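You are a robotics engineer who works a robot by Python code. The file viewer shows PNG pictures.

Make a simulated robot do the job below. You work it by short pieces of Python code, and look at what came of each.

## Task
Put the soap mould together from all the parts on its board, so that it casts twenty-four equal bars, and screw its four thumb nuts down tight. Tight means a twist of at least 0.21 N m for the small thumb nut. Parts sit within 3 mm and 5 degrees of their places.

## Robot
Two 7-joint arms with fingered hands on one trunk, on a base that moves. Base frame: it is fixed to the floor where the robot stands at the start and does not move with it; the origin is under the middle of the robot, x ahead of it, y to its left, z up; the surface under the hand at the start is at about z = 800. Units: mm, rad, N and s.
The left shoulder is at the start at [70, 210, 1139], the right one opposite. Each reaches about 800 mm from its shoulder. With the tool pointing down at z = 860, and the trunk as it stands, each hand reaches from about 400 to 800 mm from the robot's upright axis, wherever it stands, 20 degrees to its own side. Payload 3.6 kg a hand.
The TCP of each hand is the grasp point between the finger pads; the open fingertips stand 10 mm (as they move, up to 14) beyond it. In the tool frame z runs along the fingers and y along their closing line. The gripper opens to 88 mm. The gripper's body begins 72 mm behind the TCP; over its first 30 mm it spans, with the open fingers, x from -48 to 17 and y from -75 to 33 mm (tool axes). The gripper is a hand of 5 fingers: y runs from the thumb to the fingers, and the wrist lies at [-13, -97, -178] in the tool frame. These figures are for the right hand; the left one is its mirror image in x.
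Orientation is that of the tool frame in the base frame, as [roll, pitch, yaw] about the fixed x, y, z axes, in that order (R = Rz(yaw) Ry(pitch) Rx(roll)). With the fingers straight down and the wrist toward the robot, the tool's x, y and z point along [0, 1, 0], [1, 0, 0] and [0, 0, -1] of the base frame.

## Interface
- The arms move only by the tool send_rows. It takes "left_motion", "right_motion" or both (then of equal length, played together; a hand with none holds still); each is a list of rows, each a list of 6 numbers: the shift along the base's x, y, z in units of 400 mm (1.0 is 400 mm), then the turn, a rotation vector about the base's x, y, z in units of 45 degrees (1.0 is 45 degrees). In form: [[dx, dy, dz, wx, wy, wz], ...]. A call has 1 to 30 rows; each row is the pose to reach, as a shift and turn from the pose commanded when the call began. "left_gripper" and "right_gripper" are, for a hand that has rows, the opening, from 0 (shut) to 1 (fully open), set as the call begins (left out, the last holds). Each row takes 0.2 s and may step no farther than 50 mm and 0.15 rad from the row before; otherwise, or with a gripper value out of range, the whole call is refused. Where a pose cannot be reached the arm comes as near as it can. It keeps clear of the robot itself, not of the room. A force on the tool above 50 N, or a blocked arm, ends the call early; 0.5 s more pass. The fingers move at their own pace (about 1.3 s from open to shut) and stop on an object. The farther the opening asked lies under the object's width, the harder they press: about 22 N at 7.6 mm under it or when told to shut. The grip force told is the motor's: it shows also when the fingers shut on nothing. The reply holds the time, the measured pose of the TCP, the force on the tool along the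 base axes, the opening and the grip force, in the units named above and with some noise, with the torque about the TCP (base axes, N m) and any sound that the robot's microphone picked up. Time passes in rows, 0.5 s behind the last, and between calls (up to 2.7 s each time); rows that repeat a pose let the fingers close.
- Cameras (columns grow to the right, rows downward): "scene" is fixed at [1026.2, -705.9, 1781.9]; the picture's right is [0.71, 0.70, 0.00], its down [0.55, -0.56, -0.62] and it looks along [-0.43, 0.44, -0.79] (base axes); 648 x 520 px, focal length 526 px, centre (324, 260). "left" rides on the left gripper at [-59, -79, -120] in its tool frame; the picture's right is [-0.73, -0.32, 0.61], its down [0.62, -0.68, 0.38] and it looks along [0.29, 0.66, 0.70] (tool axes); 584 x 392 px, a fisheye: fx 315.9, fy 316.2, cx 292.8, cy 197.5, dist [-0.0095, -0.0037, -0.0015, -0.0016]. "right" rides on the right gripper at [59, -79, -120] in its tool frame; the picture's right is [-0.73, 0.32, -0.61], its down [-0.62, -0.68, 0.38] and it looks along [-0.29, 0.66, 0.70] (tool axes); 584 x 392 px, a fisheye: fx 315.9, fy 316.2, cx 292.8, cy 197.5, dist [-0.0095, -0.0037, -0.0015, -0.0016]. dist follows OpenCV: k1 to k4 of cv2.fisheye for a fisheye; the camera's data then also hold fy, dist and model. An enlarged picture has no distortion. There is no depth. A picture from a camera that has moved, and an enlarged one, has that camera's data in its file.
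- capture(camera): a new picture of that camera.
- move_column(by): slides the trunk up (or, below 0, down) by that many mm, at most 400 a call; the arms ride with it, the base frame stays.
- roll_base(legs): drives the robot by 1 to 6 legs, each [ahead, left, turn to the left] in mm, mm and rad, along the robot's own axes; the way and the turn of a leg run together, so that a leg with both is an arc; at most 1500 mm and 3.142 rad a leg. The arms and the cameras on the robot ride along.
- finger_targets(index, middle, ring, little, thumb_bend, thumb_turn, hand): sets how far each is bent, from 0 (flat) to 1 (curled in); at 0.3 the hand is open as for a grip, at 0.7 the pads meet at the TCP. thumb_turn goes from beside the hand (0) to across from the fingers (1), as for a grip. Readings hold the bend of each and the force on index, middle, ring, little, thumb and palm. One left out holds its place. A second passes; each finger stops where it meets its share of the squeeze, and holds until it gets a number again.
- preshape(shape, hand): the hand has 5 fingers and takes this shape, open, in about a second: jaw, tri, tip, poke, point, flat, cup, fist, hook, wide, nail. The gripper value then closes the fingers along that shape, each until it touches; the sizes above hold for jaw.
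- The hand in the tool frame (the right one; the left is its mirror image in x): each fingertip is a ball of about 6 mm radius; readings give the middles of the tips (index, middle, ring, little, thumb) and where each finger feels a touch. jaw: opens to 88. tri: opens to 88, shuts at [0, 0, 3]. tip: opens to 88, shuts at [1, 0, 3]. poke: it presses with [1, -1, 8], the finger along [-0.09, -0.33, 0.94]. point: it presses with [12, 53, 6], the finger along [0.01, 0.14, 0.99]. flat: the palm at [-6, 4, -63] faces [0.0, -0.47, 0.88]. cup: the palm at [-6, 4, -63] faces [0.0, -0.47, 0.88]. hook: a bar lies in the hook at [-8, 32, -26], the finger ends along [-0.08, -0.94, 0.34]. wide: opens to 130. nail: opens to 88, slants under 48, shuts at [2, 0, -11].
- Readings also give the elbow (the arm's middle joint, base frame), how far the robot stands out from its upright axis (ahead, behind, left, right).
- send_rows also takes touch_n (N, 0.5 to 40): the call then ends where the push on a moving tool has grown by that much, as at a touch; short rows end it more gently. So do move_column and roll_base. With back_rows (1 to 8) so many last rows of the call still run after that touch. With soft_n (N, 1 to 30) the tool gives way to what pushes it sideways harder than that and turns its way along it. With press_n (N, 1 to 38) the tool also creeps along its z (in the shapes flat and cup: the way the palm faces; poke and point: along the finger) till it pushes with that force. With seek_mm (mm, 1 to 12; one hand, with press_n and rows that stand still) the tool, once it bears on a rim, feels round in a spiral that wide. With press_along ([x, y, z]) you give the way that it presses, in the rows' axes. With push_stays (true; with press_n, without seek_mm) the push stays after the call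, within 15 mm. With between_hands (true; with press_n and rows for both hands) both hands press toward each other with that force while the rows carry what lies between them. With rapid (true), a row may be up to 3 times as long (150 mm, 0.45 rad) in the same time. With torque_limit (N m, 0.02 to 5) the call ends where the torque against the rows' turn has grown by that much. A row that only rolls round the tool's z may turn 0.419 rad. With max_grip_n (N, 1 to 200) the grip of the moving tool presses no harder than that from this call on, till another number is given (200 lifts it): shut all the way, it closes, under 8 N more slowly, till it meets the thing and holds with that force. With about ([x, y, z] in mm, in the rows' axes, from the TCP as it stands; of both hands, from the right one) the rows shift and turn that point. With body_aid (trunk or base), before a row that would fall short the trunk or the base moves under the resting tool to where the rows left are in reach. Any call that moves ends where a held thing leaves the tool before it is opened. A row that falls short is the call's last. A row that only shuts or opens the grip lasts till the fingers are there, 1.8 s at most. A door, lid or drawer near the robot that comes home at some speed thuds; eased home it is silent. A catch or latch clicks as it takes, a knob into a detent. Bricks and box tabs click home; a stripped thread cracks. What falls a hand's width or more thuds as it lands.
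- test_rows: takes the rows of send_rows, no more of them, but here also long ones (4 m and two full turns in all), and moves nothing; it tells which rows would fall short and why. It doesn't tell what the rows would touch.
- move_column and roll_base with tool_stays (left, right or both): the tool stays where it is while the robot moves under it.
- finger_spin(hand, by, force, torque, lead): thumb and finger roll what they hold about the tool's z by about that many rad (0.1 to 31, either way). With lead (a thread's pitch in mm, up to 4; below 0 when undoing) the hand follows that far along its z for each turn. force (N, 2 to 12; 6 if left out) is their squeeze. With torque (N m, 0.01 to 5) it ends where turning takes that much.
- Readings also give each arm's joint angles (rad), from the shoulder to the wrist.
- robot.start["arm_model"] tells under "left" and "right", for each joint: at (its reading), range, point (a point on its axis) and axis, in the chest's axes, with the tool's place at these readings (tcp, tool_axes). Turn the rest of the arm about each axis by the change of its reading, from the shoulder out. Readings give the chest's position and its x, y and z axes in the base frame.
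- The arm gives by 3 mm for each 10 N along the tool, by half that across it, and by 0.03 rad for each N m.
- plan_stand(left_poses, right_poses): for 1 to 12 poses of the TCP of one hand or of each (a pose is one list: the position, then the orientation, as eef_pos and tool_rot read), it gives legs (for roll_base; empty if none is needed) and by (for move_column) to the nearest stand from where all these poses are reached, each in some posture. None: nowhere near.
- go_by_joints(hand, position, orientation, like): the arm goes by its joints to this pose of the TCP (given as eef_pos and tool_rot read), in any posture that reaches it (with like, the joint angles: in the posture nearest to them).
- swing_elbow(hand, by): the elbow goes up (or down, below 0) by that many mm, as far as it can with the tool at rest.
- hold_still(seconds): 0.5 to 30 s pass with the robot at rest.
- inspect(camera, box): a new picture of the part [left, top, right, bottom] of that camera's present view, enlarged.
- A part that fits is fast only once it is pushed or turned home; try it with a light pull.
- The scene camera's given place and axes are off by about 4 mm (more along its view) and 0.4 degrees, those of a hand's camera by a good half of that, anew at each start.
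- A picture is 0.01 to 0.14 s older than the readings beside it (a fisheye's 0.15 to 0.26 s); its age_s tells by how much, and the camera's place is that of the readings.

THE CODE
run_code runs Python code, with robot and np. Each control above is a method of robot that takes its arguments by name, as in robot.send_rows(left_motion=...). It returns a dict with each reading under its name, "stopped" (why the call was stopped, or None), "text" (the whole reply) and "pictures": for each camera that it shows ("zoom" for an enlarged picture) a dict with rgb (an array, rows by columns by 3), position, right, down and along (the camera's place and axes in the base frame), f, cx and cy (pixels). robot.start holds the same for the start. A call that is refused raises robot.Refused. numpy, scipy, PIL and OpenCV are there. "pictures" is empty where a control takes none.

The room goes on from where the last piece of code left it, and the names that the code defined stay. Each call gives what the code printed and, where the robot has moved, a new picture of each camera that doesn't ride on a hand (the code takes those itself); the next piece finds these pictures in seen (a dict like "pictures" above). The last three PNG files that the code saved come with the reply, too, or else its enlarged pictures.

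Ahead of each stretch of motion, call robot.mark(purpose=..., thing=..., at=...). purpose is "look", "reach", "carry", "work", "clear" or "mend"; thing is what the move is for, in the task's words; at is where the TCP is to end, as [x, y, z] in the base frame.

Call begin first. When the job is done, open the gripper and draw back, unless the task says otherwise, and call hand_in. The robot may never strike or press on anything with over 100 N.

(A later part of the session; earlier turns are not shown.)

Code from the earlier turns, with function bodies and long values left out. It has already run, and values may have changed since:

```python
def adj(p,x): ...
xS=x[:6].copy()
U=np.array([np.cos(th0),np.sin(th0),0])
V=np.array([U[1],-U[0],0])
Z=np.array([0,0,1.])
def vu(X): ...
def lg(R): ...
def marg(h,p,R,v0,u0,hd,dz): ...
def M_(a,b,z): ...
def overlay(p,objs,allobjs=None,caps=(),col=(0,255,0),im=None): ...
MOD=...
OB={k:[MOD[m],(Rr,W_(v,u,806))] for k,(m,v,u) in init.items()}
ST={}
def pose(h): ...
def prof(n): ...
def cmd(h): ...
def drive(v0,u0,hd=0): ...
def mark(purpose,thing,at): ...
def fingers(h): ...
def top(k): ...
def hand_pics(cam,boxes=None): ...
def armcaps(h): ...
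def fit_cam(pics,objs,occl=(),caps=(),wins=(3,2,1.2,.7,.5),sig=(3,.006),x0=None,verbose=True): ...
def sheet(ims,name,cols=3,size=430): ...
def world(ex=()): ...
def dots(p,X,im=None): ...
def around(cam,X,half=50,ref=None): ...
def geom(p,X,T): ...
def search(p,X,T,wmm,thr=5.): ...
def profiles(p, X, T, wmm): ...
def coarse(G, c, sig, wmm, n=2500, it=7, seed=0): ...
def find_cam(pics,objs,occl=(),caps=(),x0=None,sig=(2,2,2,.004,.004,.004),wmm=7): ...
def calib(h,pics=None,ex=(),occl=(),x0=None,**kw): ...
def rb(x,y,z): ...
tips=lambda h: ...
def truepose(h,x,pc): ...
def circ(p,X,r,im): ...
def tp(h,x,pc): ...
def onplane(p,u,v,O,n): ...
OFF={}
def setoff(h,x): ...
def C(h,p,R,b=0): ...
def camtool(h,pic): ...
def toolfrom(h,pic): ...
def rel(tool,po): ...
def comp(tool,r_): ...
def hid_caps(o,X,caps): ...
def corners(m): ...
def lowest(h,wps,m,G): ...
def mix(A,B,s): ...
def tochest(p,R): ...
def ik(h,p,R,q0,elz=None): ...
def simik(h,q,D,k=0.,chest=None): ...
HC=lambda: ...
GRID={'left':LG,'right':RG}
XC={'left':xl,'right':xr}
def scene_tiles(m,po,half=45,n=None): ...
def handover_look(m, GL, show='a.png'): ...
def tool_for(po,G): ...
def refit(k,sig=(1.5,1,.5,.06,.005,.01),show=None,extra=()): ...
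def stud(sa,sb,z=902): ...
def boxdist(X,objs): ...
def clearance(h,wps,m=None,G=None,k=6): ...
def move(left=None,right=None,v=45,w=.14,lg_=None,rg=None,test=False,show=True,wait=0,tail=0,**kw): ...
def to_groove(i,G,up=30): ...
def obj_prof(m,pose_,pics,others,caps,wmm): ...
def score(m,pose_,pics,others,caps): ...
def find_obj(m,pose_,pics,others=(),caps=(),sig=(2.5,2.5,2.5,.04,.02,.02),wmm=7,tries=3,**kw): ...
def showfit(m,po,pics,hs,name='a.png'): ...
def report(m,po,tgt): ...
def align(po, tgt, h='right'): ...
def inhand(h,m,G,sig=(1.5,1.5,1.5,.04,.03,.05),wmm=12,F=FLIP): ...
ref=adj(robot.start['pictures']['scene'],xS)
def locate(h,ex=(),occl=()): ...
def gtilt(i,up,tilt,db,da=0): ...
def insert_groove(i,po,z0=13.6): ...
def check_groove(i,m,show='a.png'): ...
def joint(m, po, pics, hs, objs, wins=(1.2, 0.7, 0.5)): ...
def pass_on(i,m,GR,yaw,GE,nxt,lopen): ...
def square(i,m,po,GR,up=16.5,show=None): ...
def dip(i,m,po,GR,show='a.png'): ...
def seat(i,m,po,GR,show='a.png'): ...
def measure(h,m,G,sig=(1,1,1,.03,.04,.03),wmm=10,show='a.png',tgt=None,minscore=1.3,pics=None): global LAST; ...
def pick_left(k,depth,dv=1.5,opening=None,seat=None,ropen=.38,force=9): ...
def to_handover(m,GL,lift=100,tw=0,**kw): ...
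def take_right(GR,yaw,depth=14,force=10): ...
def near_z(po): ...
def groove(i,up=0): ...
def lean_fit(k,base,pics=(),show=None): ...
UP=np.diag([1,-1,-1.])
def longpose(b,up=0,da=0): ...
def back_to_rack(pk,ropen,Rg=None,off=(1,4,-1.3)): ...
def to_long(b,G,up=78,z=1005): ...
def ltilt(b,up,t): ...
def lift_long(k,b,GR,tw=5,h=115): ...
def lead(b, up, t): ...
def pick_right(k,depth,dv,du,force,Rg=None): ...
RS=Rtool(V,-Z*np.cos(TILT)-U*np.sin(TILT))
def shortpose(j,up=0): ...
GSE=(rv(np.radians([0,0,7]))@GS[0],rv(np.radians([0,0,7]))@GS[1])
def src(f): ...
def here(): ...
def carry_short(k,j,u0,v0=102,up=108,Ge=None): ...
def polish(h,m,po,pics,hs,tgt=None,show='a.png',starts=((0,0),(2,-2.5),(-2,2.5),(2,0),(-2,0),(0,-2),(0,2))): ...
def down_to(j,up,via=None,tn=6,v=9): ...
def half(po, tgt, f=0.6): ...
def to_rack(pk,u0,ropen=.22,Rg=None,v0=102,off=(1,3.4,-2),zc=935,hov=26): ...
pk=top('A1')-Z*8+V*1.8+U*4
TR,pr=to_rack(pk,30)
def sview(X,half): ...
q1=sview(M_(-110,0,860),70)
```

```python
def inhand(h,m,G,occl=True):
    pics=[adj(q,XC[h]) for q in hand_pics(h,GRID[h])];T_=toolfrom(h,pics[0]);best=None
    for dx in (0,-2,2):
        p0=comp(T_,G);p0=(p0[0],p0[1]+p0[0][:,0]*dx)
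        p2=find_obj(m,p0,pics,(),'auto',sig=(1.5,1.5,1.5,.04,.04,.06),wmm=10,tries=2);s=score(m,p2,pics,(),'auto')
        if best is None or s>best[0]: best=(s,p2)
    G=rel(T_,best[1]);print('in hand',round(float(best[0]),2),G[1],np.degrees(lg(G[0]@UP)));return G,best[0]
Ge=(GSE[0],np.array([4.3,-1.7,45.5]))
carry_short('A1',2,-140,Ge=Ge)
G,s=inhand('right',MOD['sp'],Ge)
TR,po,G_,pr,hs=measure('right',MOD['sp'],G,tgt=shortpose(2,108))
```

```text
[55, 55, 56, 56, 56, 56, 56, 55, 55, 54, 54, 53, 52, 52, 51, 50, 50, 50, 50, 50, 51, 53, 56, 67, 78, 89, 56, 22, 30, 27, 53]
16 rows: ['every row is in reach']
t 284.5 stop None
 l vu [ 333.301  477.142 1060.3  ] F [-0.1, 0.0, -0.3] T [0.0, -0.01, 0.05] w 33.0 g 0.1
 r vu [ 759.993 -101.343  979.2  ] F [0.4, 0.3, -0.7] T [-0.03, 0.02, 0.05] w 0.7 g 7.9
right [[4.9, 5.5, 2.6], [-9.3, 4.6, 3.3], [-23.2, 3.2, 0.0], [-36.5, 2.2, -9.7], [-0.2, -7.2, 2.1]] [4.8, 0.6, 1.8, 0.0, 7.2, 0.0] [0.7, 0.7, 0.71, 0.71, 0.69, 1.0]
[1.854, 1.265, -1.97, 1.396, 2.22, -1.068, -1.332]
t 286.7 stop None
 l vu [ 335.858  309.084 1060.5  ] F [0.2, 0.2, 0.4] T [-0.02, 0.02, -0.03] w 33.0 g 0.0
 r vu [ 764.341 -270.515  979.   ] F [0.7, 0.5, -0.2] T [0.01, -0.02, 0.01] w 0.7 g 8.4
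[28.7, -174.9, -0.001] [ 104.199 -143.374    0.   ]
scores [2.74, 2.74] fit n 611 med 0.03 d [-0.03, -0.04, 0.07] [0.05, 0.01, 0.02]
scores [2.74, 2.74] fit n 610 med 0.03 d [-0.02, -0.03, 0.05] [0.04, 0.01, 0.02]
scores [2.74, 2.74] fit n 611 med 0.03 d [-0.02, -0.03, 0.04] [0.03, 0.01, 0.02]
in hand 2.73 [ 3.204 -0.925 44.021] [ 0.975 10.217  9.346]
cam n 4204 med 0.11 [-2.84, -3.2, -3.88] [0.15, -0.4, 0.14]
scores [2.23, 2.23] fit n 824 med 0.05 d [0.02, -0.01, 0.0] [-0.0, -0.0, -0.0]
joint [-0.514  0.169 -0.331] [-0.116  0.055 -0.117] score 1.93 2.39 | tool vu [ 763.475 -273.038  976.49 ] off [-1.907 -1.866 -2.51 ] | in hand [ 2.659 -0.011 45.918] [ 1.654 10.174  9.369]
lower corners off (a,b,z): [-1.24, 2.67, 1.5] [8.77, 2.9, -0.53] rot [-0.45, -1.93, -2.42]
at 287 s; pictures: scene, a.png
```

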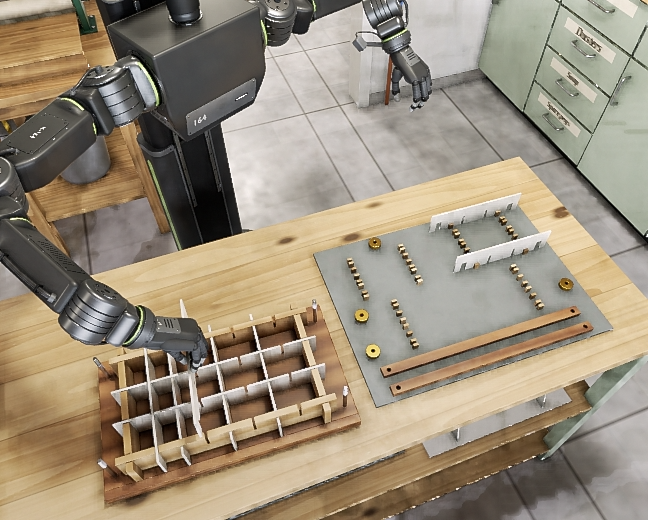

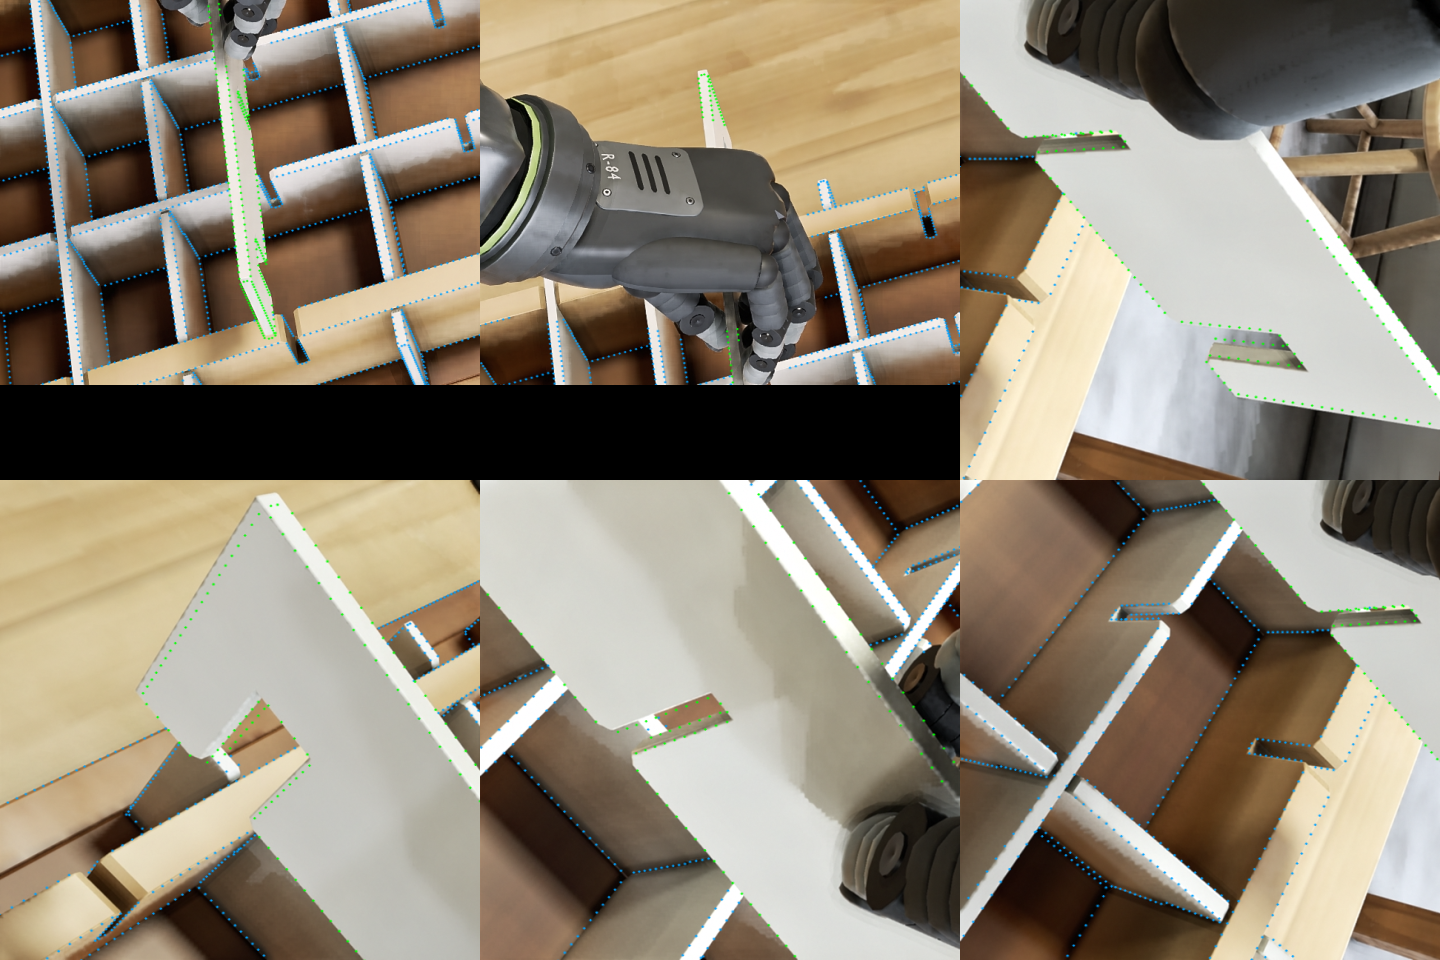

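```python
def square_short(j,G,up=65):
    OFF['right']=(np.array([-1.,0,-2.4]),OFF['right'][1])
    w=C('right',*tool_for(shortpose(j,up),G))
    r=move(right=[w],v=18,tail=1,show=False);print(r['stopped'],ST['right_force'])
    return measure('right',MOD['sp'],G,tgt=shortpose(j,up))
TR,po,G,pr,hs=square_short(2,G)
```

```text
None [-0.2, -0.9, -1.4]
cam n 3277 med 0.12 [-2.06, -2.08, -2.2] [0.03, -0.41, 0.12]
scores [2.95, 2.95] fit n 949 med 0.04 d [-0.02, 0.01, 0.0] [0.0, 0.0, 0.0]
joint [ 0.118 -0.033  0.017] [0.013 0.007 0.015] score 2.39 3.24 | tool vu [ 761.852 -277.748  933.033] off [-1.157 -0.803 -0.638] | in hand [ 3.107 -0.486 44.679] [ 1.089 10.159  9.381]
lower corners off (a,b,z): [-1.12, 0.45, 1.48] [0.14, 0.46, 0.8] rot [-0.16, -0.3, -0.3]
at 288 s; pictures: scene, a.png
```

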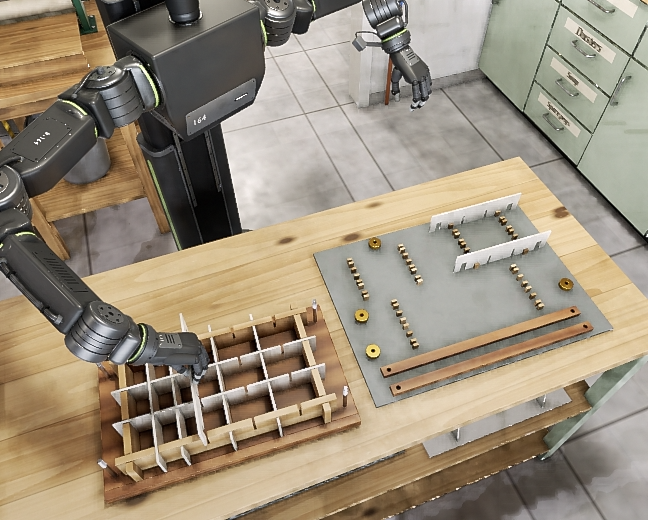

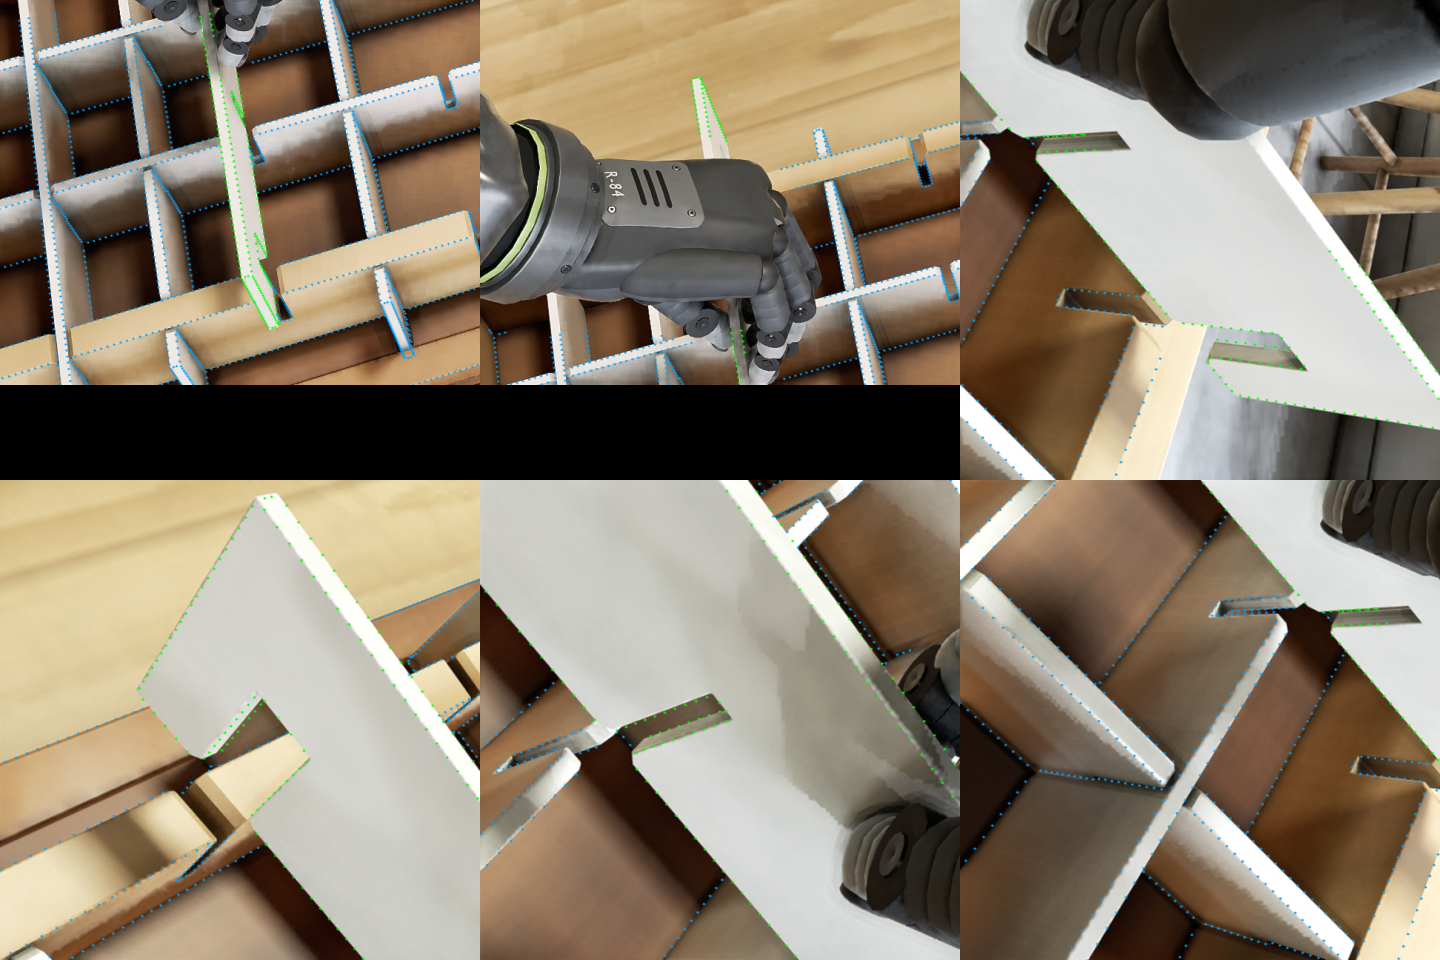

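```python
po=half(po,shortpose(2,65),.7)
r=down_to(2,-1,59,tn=5)
TR,po,G,pr,hs=measure('right',MOD['sp'],G,tgt=shortpose(2,0))
```

```text
stopped in row 11 (right hand): the force on the tool changed by as much as was asked; the commanded pose now lies on the row's line, as far along as the tool got [-1.1, -0.4, -0.3] [0.01, -0.05, -0.01]
right [[4.9, 5.5, 2.6], [-9.3, 4.6, 3.3], [-22.6, 2.6, -1.5], [-35.2, 2.0, -9.7], [-0.9, -7.3, 2.0]] [4.8, 0.6, 0.9, 1.1, 7.1, 0.0] [0.7, 0.7, 0.71, 0.71, 0.69, 1.0]
cam n 1826 med 0.09 [-0.78, -0.83, -4.08] [-0.07, -0.53, 0.1]
scores [2.72, 2.72] fit n 676 med 0.05 d [-0.0, 0.0, 0.0] [0.0, 0.0, -0.0]
joint [0.017 0.017 0.045] [-0.021  0.    -0.017] score 2.82 2.67 | tool vu [ 761.879 -277.099  867.465] off [-0.257 -0.077 -3.035] | in hand [ 3.586 -0.774 44.48 ] [ 1.156 10.385  9.576]
lower corners off (a,b,z): [0.27, 0.29, 1.36] [0.24, 0.3, 0.07] rot [-0.31, 0.17, 0.01]
at 292 s; pictures: scene, a.png
```

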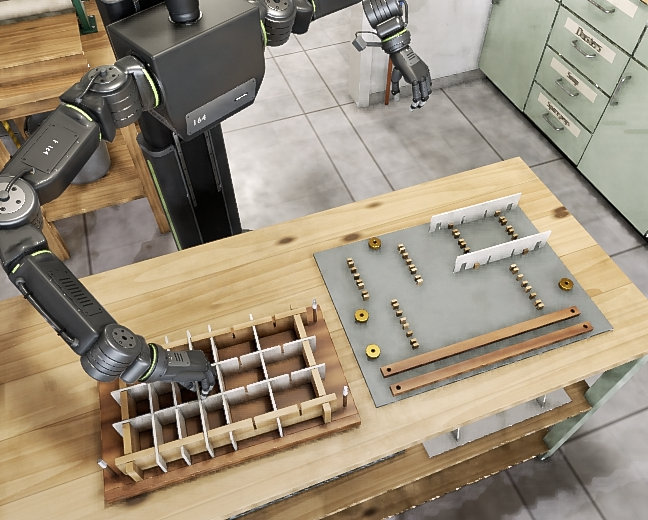

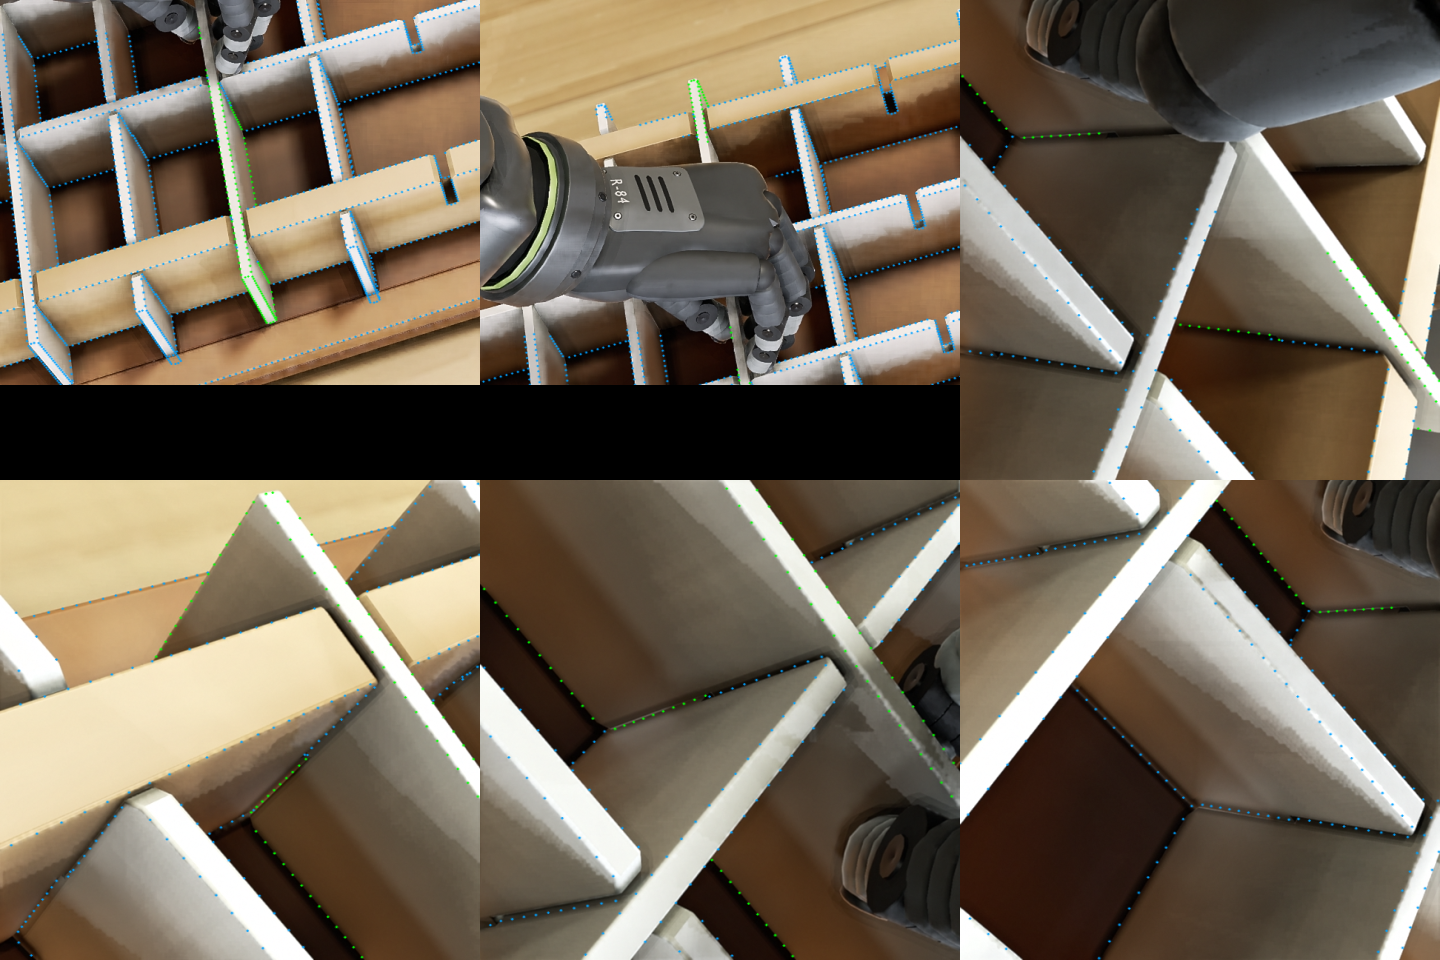

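```python
OB['S2']=[MOD['sp'],shortpose(2,0)]
pk=top('B0')-Z*8+V*1.8+U*4
print([(u0,round(float(marg('right',pk,RS,102,u0,0,0)[0]),2),round(float(marg('right',pk+Z*100,RS,102,u0,0,0)[0]),2)) for u0 in (280,300,320,350,380)])
mark('reach','short divider',pk)
TR,pr=to_rack(pk,335)
refit('B0',extra=pr);refit('B4',extra=pr)
```

```text
[(280, 0.1, 0.14), (300, 0.24, 0.3), (320, 0.24, 0.32), (350, 0.25, 0.5), (380, 0.39, 0.53)]
[0, 0, 7, 14, 22, 38, 48, 52, 49, 56, 89]
16 rows: ['every row is in reach']
None [2.063, 0.241, -2.243, 2.192, 1.283, -1.424, 2.323]
t 300.9 stop None
 l vu [ 332.168  792.873 1060.1  ] F [-0.7, -0.1, 0.2] T [0.03, -0.01, 0.01] w 33.0 g 0.0
 r vu [515.156 448.468 933.6  ] F [-0.6, 0.2, 0.0] T [0.05, -0.03, 0.01] w 20.8 g 0.1
[239.6, 261.0, 0.002] [ 96.842 340.809   0.   ]
t 302.3 stop None
 l vu [ 332.035  792.246 1060.6  ] F [-0.4, 0.5, -1.0] T [0.0, 0.02, -0.01] w 33.0 g 0.1
 r vu [517.989 441.274 882.8  ] F [0.4, -0.2, 0.3] T [-0.04, 0.02, -0.01] w 20.8 g 0.0
right [[5.4, 16.7, 3.0], [-9.6, 15.7, 2.8], [-23.4, 16.0, -0.1], [-35.5, 18.1, -9.8], [-0.5, -15.8, 2.1]] [0.0, 0.1, 0.0, 0.0, 0.1, 0.0] [0.62, 0.61, 0.61, 0.61, 0.61, 1.0]
cam n 863 med 0.07 [-1.53, 2.6, 0.33] [0.01, 0.02, 0.24]
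right true vu [514.804 445.443 881.325] off [-0.229  3.767 -0.301] [0.006 0.025 0.279]
scores [2.03, 2.03] fit n 1450 med 0.04 d [-0.0, -0.0, -0.0] [0.0, -0.0, -0.0]
B0 foot [514.21  441.661 805.662] top [514.221 441.648 861.662] rot [-0.066 -0.07  -0.026]
scores [2.42, 2.42] fit n 1279 med 0.06 d [-0.0, -0.0, 0.0] [-0.0, -0.0, 0.0]
B4 foot [642.532 441.969 805.739] top [642.65  441.85  861.739] rot [ 0.138  0.002 -0.021]
at 302 s; pictures: scene, 1783_zoom.png, 1784_zoom.png, 1785_zoom.png
```

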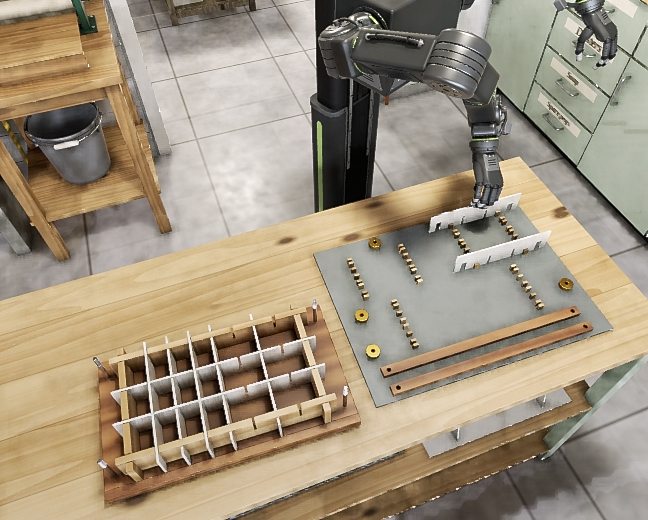

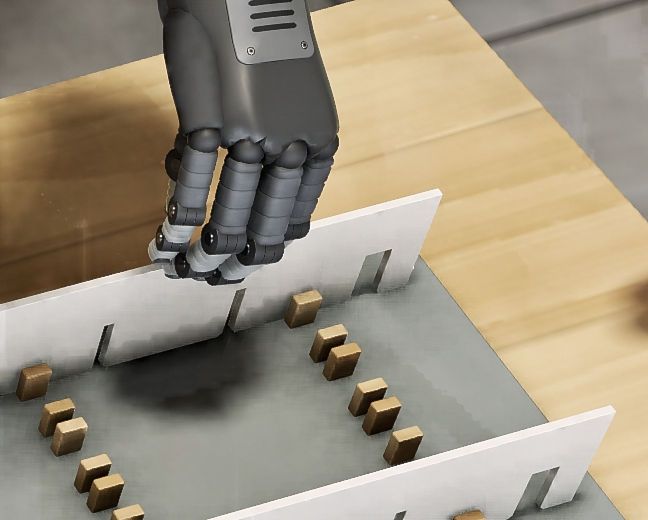

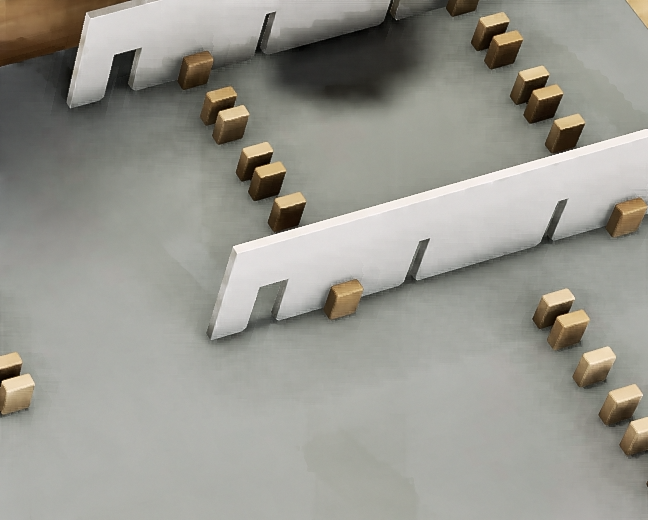

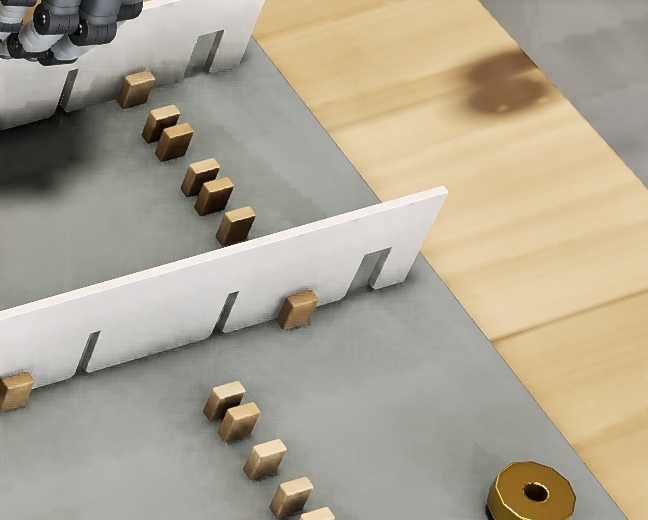

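```python
PRb=pr
OFF['right']=(np.r_[OFF['right'][0][:2],-1.7],OFF['right'][1])
G=pick_right('B0',8,1.8,4,8,Rg=RS)
assert ST['right_finger forces'][4]>5 and abs(G[1][2]-47)<3.5
Ge=(GSE[0],np.array([4.3,-1.5,G[1][2]]))
carry_short('B0',1,-60,Ge=Ge)
G,s=inhand('right',MOD['sp'],Ge)
TR,po,G_,pr,hs=measure('right',MOD['sp'],G,tgt=shortpose(1,108))
```

```text
[0.4, 0.0, -0.5] [0.1, 0.1, 0.1, 0.0, 0.0, 0.0]
t 305.5 stop None
 l vu [ 329.978  792.331 1060.8  ] F [0.6, 0.4, 0.2] T [0.0, 0.0, 0.01] w 33.0 g 0.1
 r vu [518.035 440.961 856.2  ] F [-0.1, 0.7, -0.3] T [-0.02, -0.03, 0.11] w 0.0 g 7.9
right [[4.2, 4.5, 3.0], [-9.8, 4.7, 4.2], [-24.2, 4.4, -0.2], [-36.4, 1.2, -9.8], [0.3, -7.3, 3.5]] [2.4, 3.2, 1.8, 0.0, 7.8, 0.0] [0.71, 0.7, 0.71, 0.72, 0.69, 1.0]
cam n 198 med 0.07 [-0.55, 2.92, -0.41] [0.25, 0.39, 0.13]
right true vu [516.034 445.15  854.896] off [-0.441  3.316 -0.467] [0.182 0.337 0.633]
scores [1.91, 1.91] fit n 1256 med 0.09 d [0.0, 0.01, 0.01] [0.0, 0.01, 0.0]
B0 foot [513.983 441.438 806.161] top [515.249 441.342 862.146] rot [ 0.649  1.113 -0.389]
[ 4.807 -1.769 48.65 ] [ 0.998 10.082  0.639]
[107, 107, 107, 107, 107, 107, 107, 108, 108, 109, 110, 111, 112, 112, 114, 115, 115, 115, 115, 115, 116, 116, 118, 121, 124, 111, 80, 63, 65, 72, 107]
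16 rows: ['every row is in reach']
t 309.5 stop None
 l vu [ 330.336  792.064 1060.5  ] F [-0.4, 0.6, -0.8] T [0.01, 0.0, 0.04] w 33.0 g 0.1
 r vu [757.395 209.51  981.3  ] F [0.5, 0.6, -0.8] T [-0.03, 0.02, 0.0] w 0.0 g 8.4
right [[4.3, 5.3, 2.4], [-9.1, 3.3, 3.9], [-22.0, 3.4, -1.0], [-36.2, -0.3, -10.7], [0.2, -7.9, 1.5]] [3.6, 2.9, 0.3, 0.0, 6.9, 0.1] [0.7, 0.7, 0.71, 0.72, 0.69, 1.0]
[1.874, 1.267, -1.991, 1.395, 2.236, -1.077, -1.335]
t 312.7 stop None
 l vu [ 337.248  389.809 1061.4  ] F [-0.6, 0.0, -0.7] T [0.01, -0.03, 0.0] w 33.0 g 0.1
 r vu [ 762.564 -193.508  981.2  ] F [0.4, 0.1, -0.5] T [-0.01, 0.01, -0.01] w 0.0 g 8.0
[65.9, -97.3, -0.007] [102.581 -57.334   0.   ]
scores [2.8, 2.8] fit n 645 med 0.04 d [-0.01, -0.0, 0.01] [0.0, 0.0, 0.0]
scores [2.8, 2.8] fit n 645 med 0.04 d [-0.01, -0.0, 0.01] [0.0, 0.0, 0.0]
scores [2.8, 2.8] fit n 645 med 0.04 d [-0.01, -0.0, 0.01] [0.0, 0.0, 0.0]
in hand 2.8 [ 4.617 -2.728 47.787] [2.805 9.32  8.026]
cam n 3919 med 0.11 [-1.53, -1.89, -3.11] [-0.01, -0.31, 0.16]
scores [2.84, 2.84] fit n 917 med 0.04 d [0.08, -0.03, -0.02] [-0.0, -0.01, -0.01]
joint [0.03  0.179 0.039] [-0.452  0.239  0.138] score 3.31 2.59 | tool vu [ 761.787 -194.871  979.731] off [-1.306 -0.869 -1.469] | in hand [ 4.531 -2.286 48.647] [3.054 9.442 7.92 ]
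lower corners off (a,b,z): [-7.85, -2.14, 2.18] [-2.37, -2.05, -0.8] rot [-0.68, -3.29, -1.35]
at 313 s; pictures: scene, a.png
```

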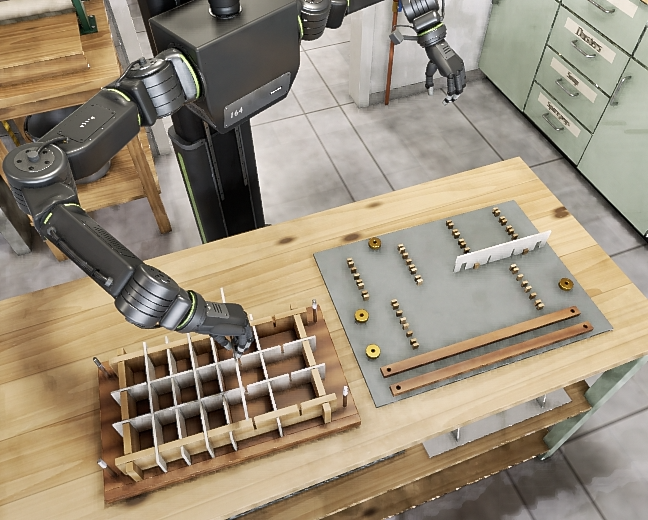

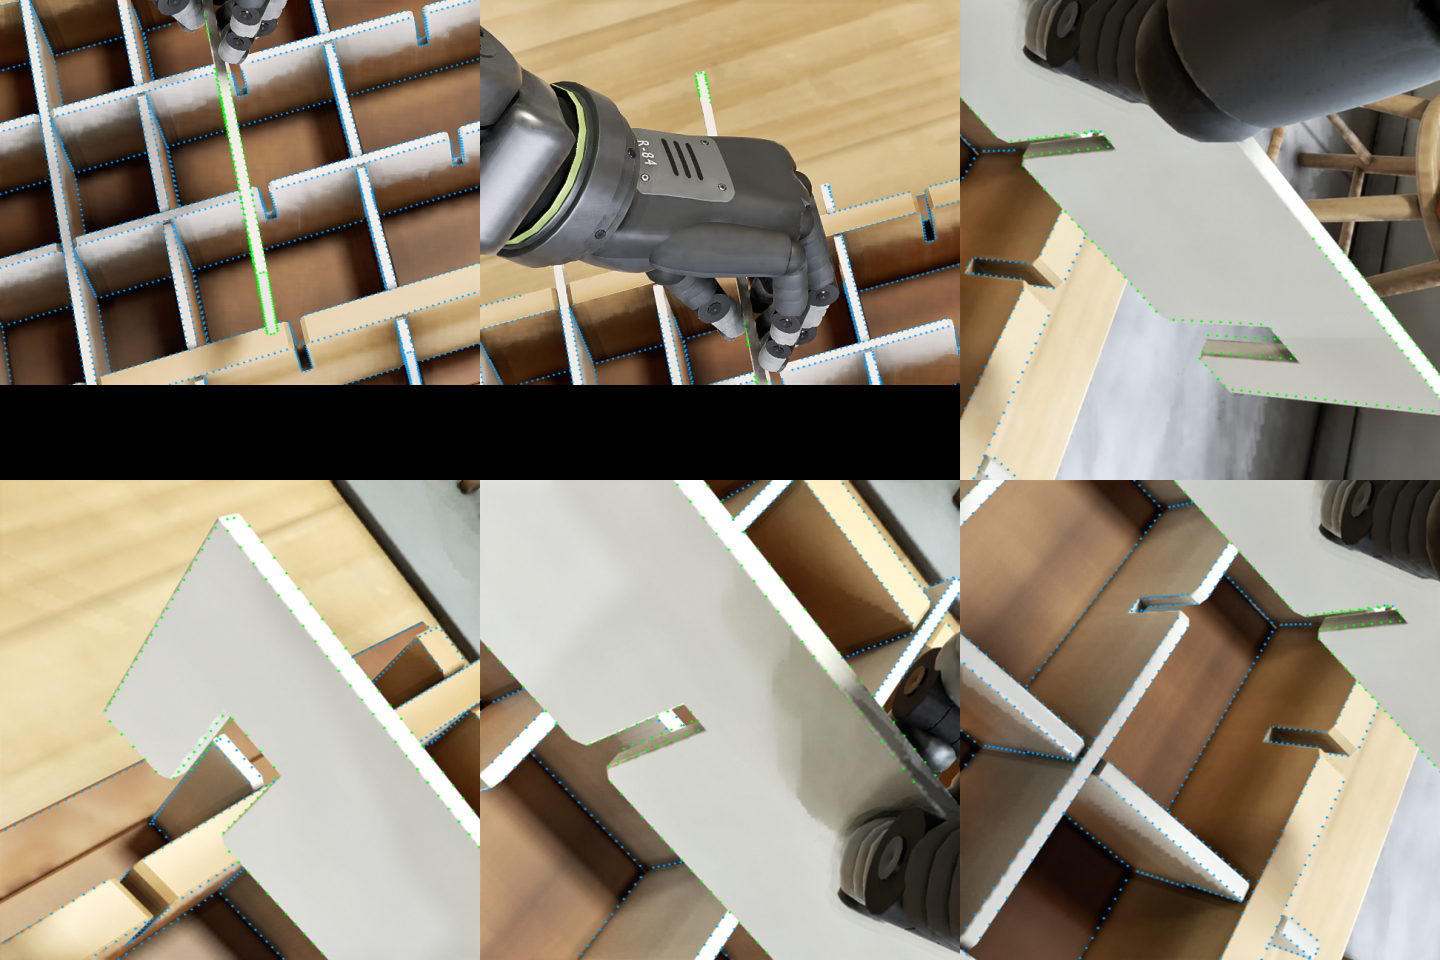

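```python
G=(G[0],(G[1]+G_[1])/2)
TR,po,G,pr,hs=square_short(1,G)
```

```text
None [-0.4, 0.3, -0.3]
cam n 2869 med 0.10 [-1.96, -1.69, -2.52] [-0.11, -0.44, 0.12]
scores [2.8, 2.8] fit n 929 med 0.05 d [0.01, -0.0, 0.0] [-0.0, -0.0, -0.0]
joint [0.017 0.121 0.004] [-0.342  0.165  0.108] score 2.51 2.94 | tool vu [ 764.919 -192.892  935.737] off [-1.052 -0.701 -2.42 ] | in hand [ 4.476 -2.481 48.484] [3.106 9.442 7.739]
lower corners off (a,b,z): [-0.32, 0.63, 0.09] [-0.82, 0.63, -0.58] rot [-0.16, -0.3, 0.12]
at 315 s; pictures: scene, a.png
```

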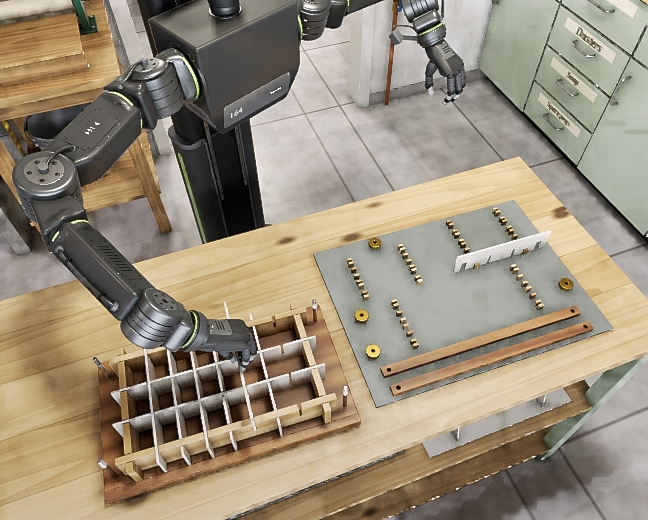

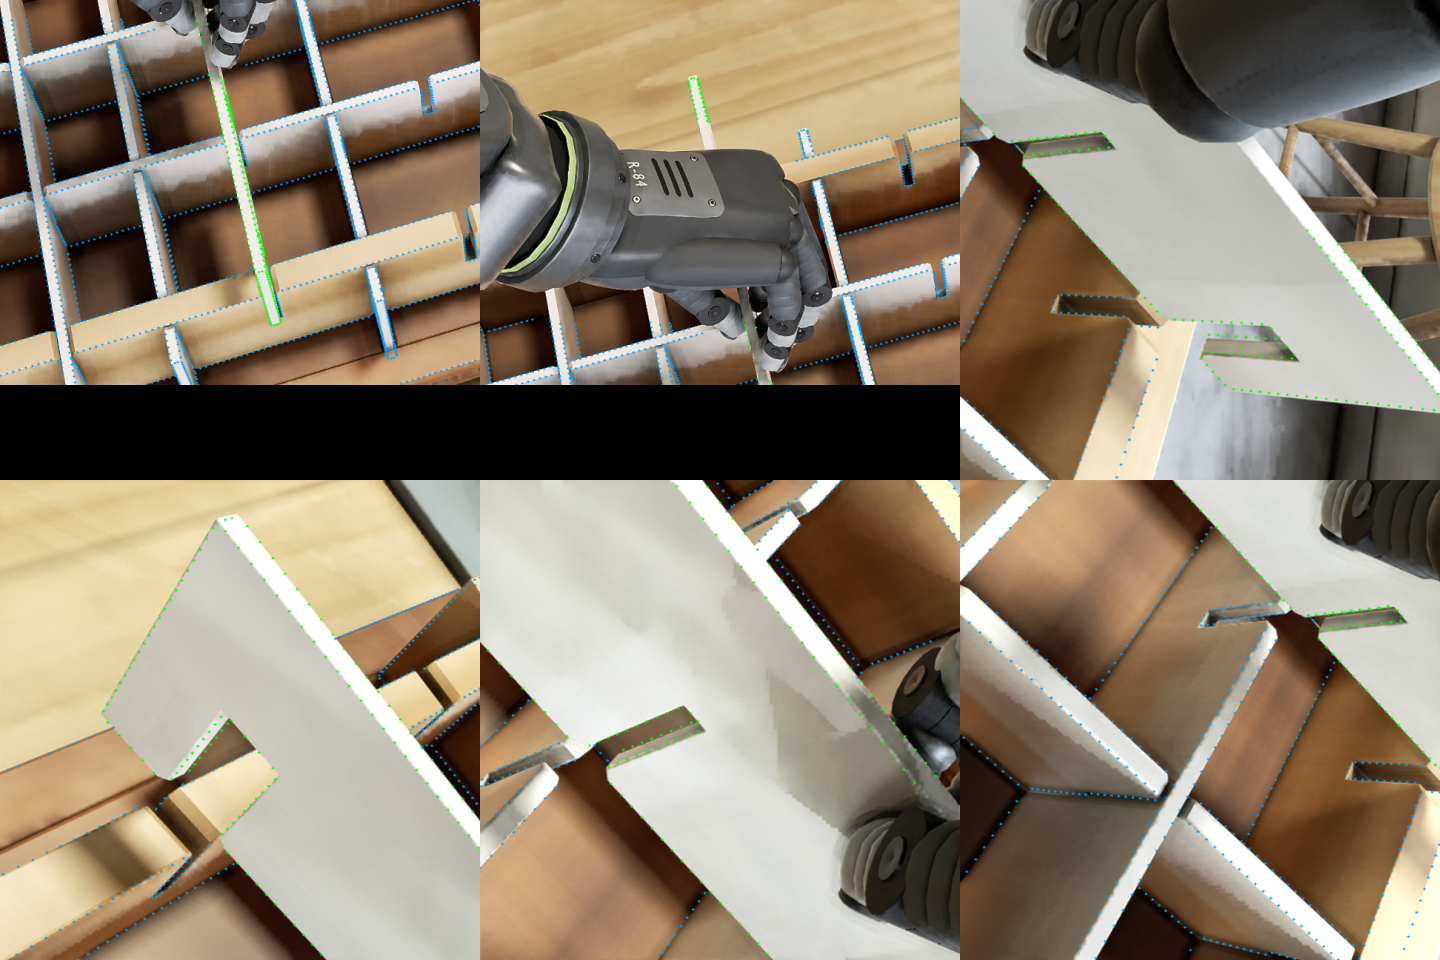

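```python
po=half(po,shortpose(1,65),.6)
r=down_to(1,-1,59,tn=5)
TR,po,G,pr,hs=measure('right',MOD['sp'],G,tgt=shortpose(1,0))
```

```text
None [-1.2, -1.9, -0.7] [0.01, 0.01, 0.0]
right [[4.3, 5.3, 2.4], [-10.1, 4.3, 3.7], [-21.7, 3.7, -0.6], [-36.2, -0.3, -10.7], [-1.1, -8.6, 2.0]] [3.5, 3.4, 0.1, 0.0, 8.3, 0.0] [0.7, 0.71, 0.71, 0.72, 0.69, 1.0]
cam n 1873 med 0.10 [-1.53, -0.12, -0.9] [-0.07, -0.44, 0.07]
scores [2.85, 2.85] fit n 675 med 0.04 d [-0.0, 0.0, -0.0] [0.0, -0.0, -0.0]
joint [0.009 0.031 0.022] [-0.002  0.002  0.014] score 3.32 2.59 | tool vu [ 763.644 -192.082  872.536] off [-1.656  0.284  0.125] | in hand [ 3.725 -2.712 48.01 ] [2.791 8.863 7.801]
lower corners off (a,b,z): [0.08, 0.02, 3.66] [0.06, 0.05, 0.62] rot [-0.73, 0.09, 0.01]
at 318 s; pictures: scene, a.png
```

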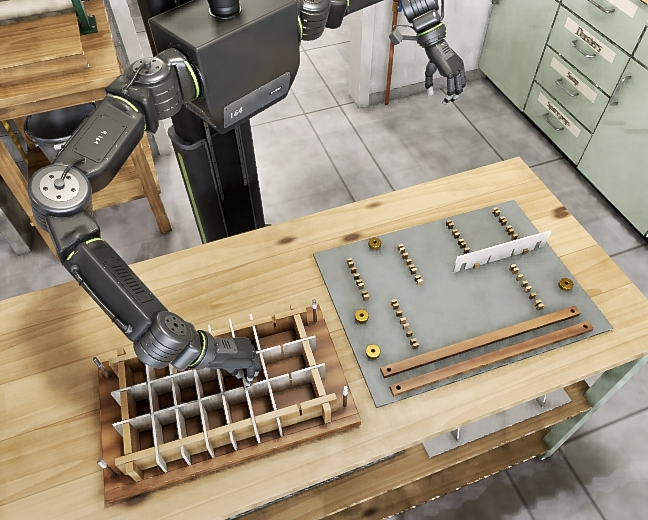

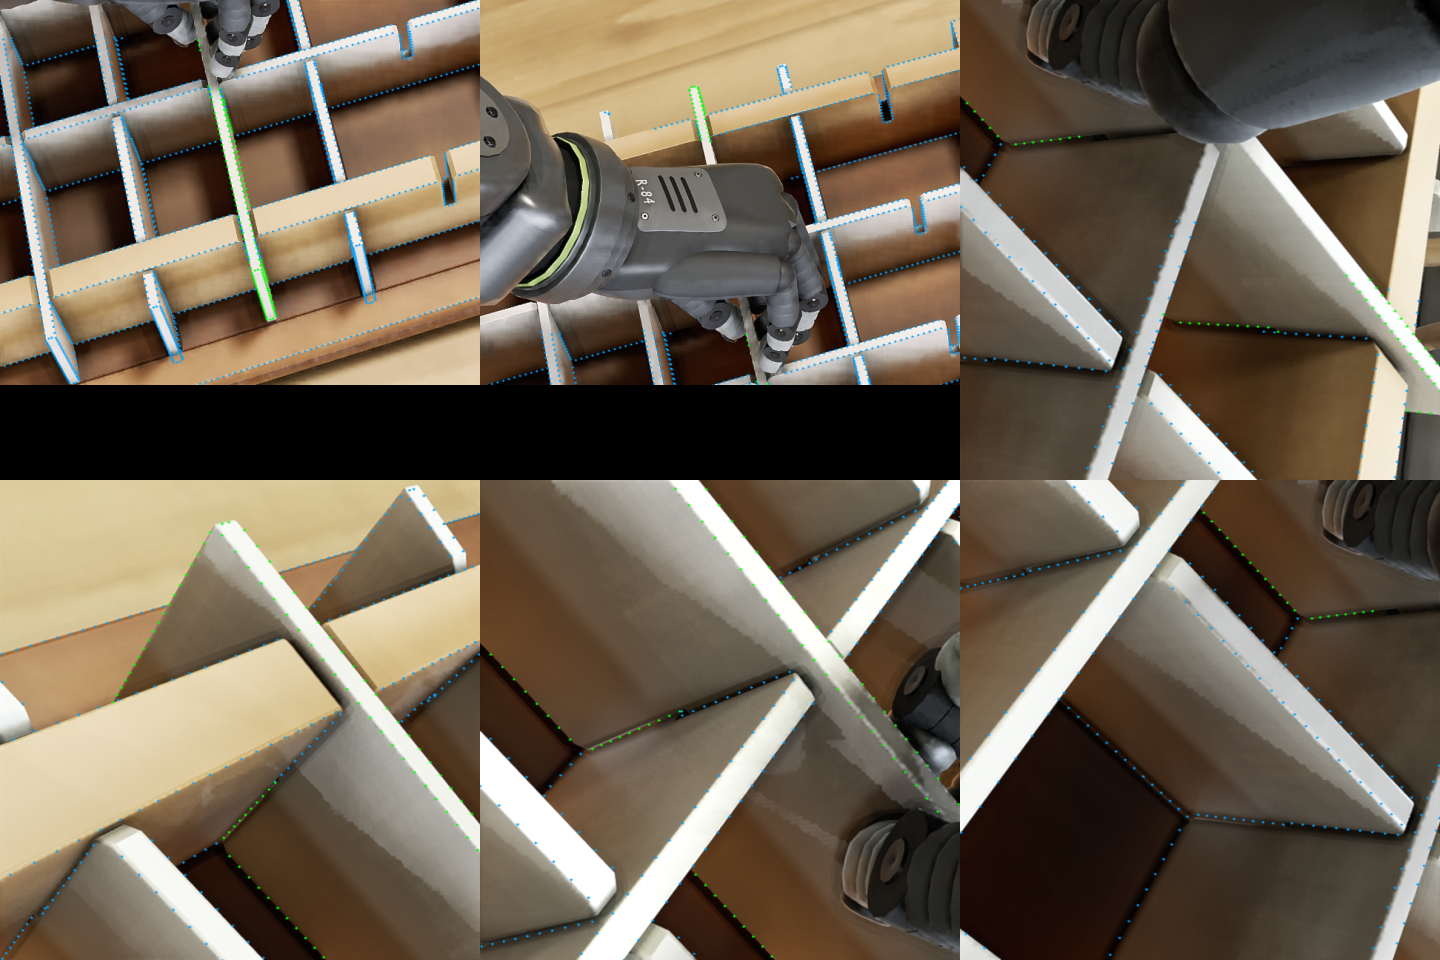

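```python
w=align(po,shortpose(1,-.7));r=move(right=[w],v=5,show=False,touch_n=5);print(r['stopped'],ST['right_force'],vu(pose('right')[0]))
OB['S1']=[MOD['sp'],shortpose(1,0)]
pk=top('B4')-Z*8+V*1.8+U*4
print([(u0,round(float(marg('right',pk,RS,102,u0,0,0)[0]),2),round(float(marg('right',pk+Z*100,RS,102,u0,0,0)[0]),2)) for u0 in (220,250,280,300,320)])
mark('reach','short divider',pk)
TR,pr=to_rack(pk,290)
refit('B4',extra=pr)
q1=sview(M_(40,0,860),70);sheet([overlay(q1,[tuple(OB['S1']),tuple(OB['S2'])],world(),'auto')],'a.png',1,800)
```

```text
None [1.0, -3.1, 2.8] [ 764.258 -191.313  872.8  ]
[(220, 0.19, 0.19), (250, 0.32, 0.33), (280, 0.46, 0.37), (300, 0.48, 0.52), (320, 0.62, 0.55)]
[0, 0, 7, 15, 24, 39, 47, 50, 50, 24, 47]
15 rows: ['every row is in reach']
None [1.868, 0.325, -2.128, 1.703, 1.187, -1.389, 1.852]
t 327.6 stop None
 l vu [ 329.102  742.868 1059.5  ] F [0.6, -0.4, 0.1] T [0.0, -0.01, 0.0] w 33.0 g 0.1
 r vu [642.382 451.651 932.4  ] F [0.2, 0.1, 0.3] T [0.01, -0.02, 0.01] w 21.2 g 0.1
[217.3, 216.4, -0.002] [ 96.95  290.945   0.   ]
t 328.9 stop None
 l vu [ 329.685  742.153 1061.   ] F [-0.9, 0.3, -0.6] T [-0.01, 0.0, 0.02] w 33.0 g 0.0
 r vu [644.686 440.833 881.7  ] F [0.4, 0.1, -0.1] T [0.0, -0.02, -0.02] w 21.2 g 0.0
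right [[5.1, 14.9, 2.7], [-9.6, 14.1, 3.3], [-23.7, 15.5, 1.0], [-36.2, 18.6, -9.9], [-0.2, -17.3, 1.7]] [0.0, 0.0, 0.0, 0.1, 0.0, 0.1] [0.62, 0.62, 0.62, 0.61, 0.6, 1.0]
cam n 536 med 0.04 [0.89, 2.53, 0.7] [0.17, 0.13, 0.22]
right true vu [643.356 444.166 881.939] off [-0.734  2.386  0.2  ] [ 0.236 -0.082  0.203]
scores [2.25, 2.25] fit n 1428 med 0.04 d [-0.0, -0.0, -0.0] [0.0, 0.0, -0.0]
B4 foot [642.548 441.923 805.723] top [642.648 441.804 861.723] rot [-0.009 -0.017 -0.005]
at 329 s; pictures: scene, a.png
```

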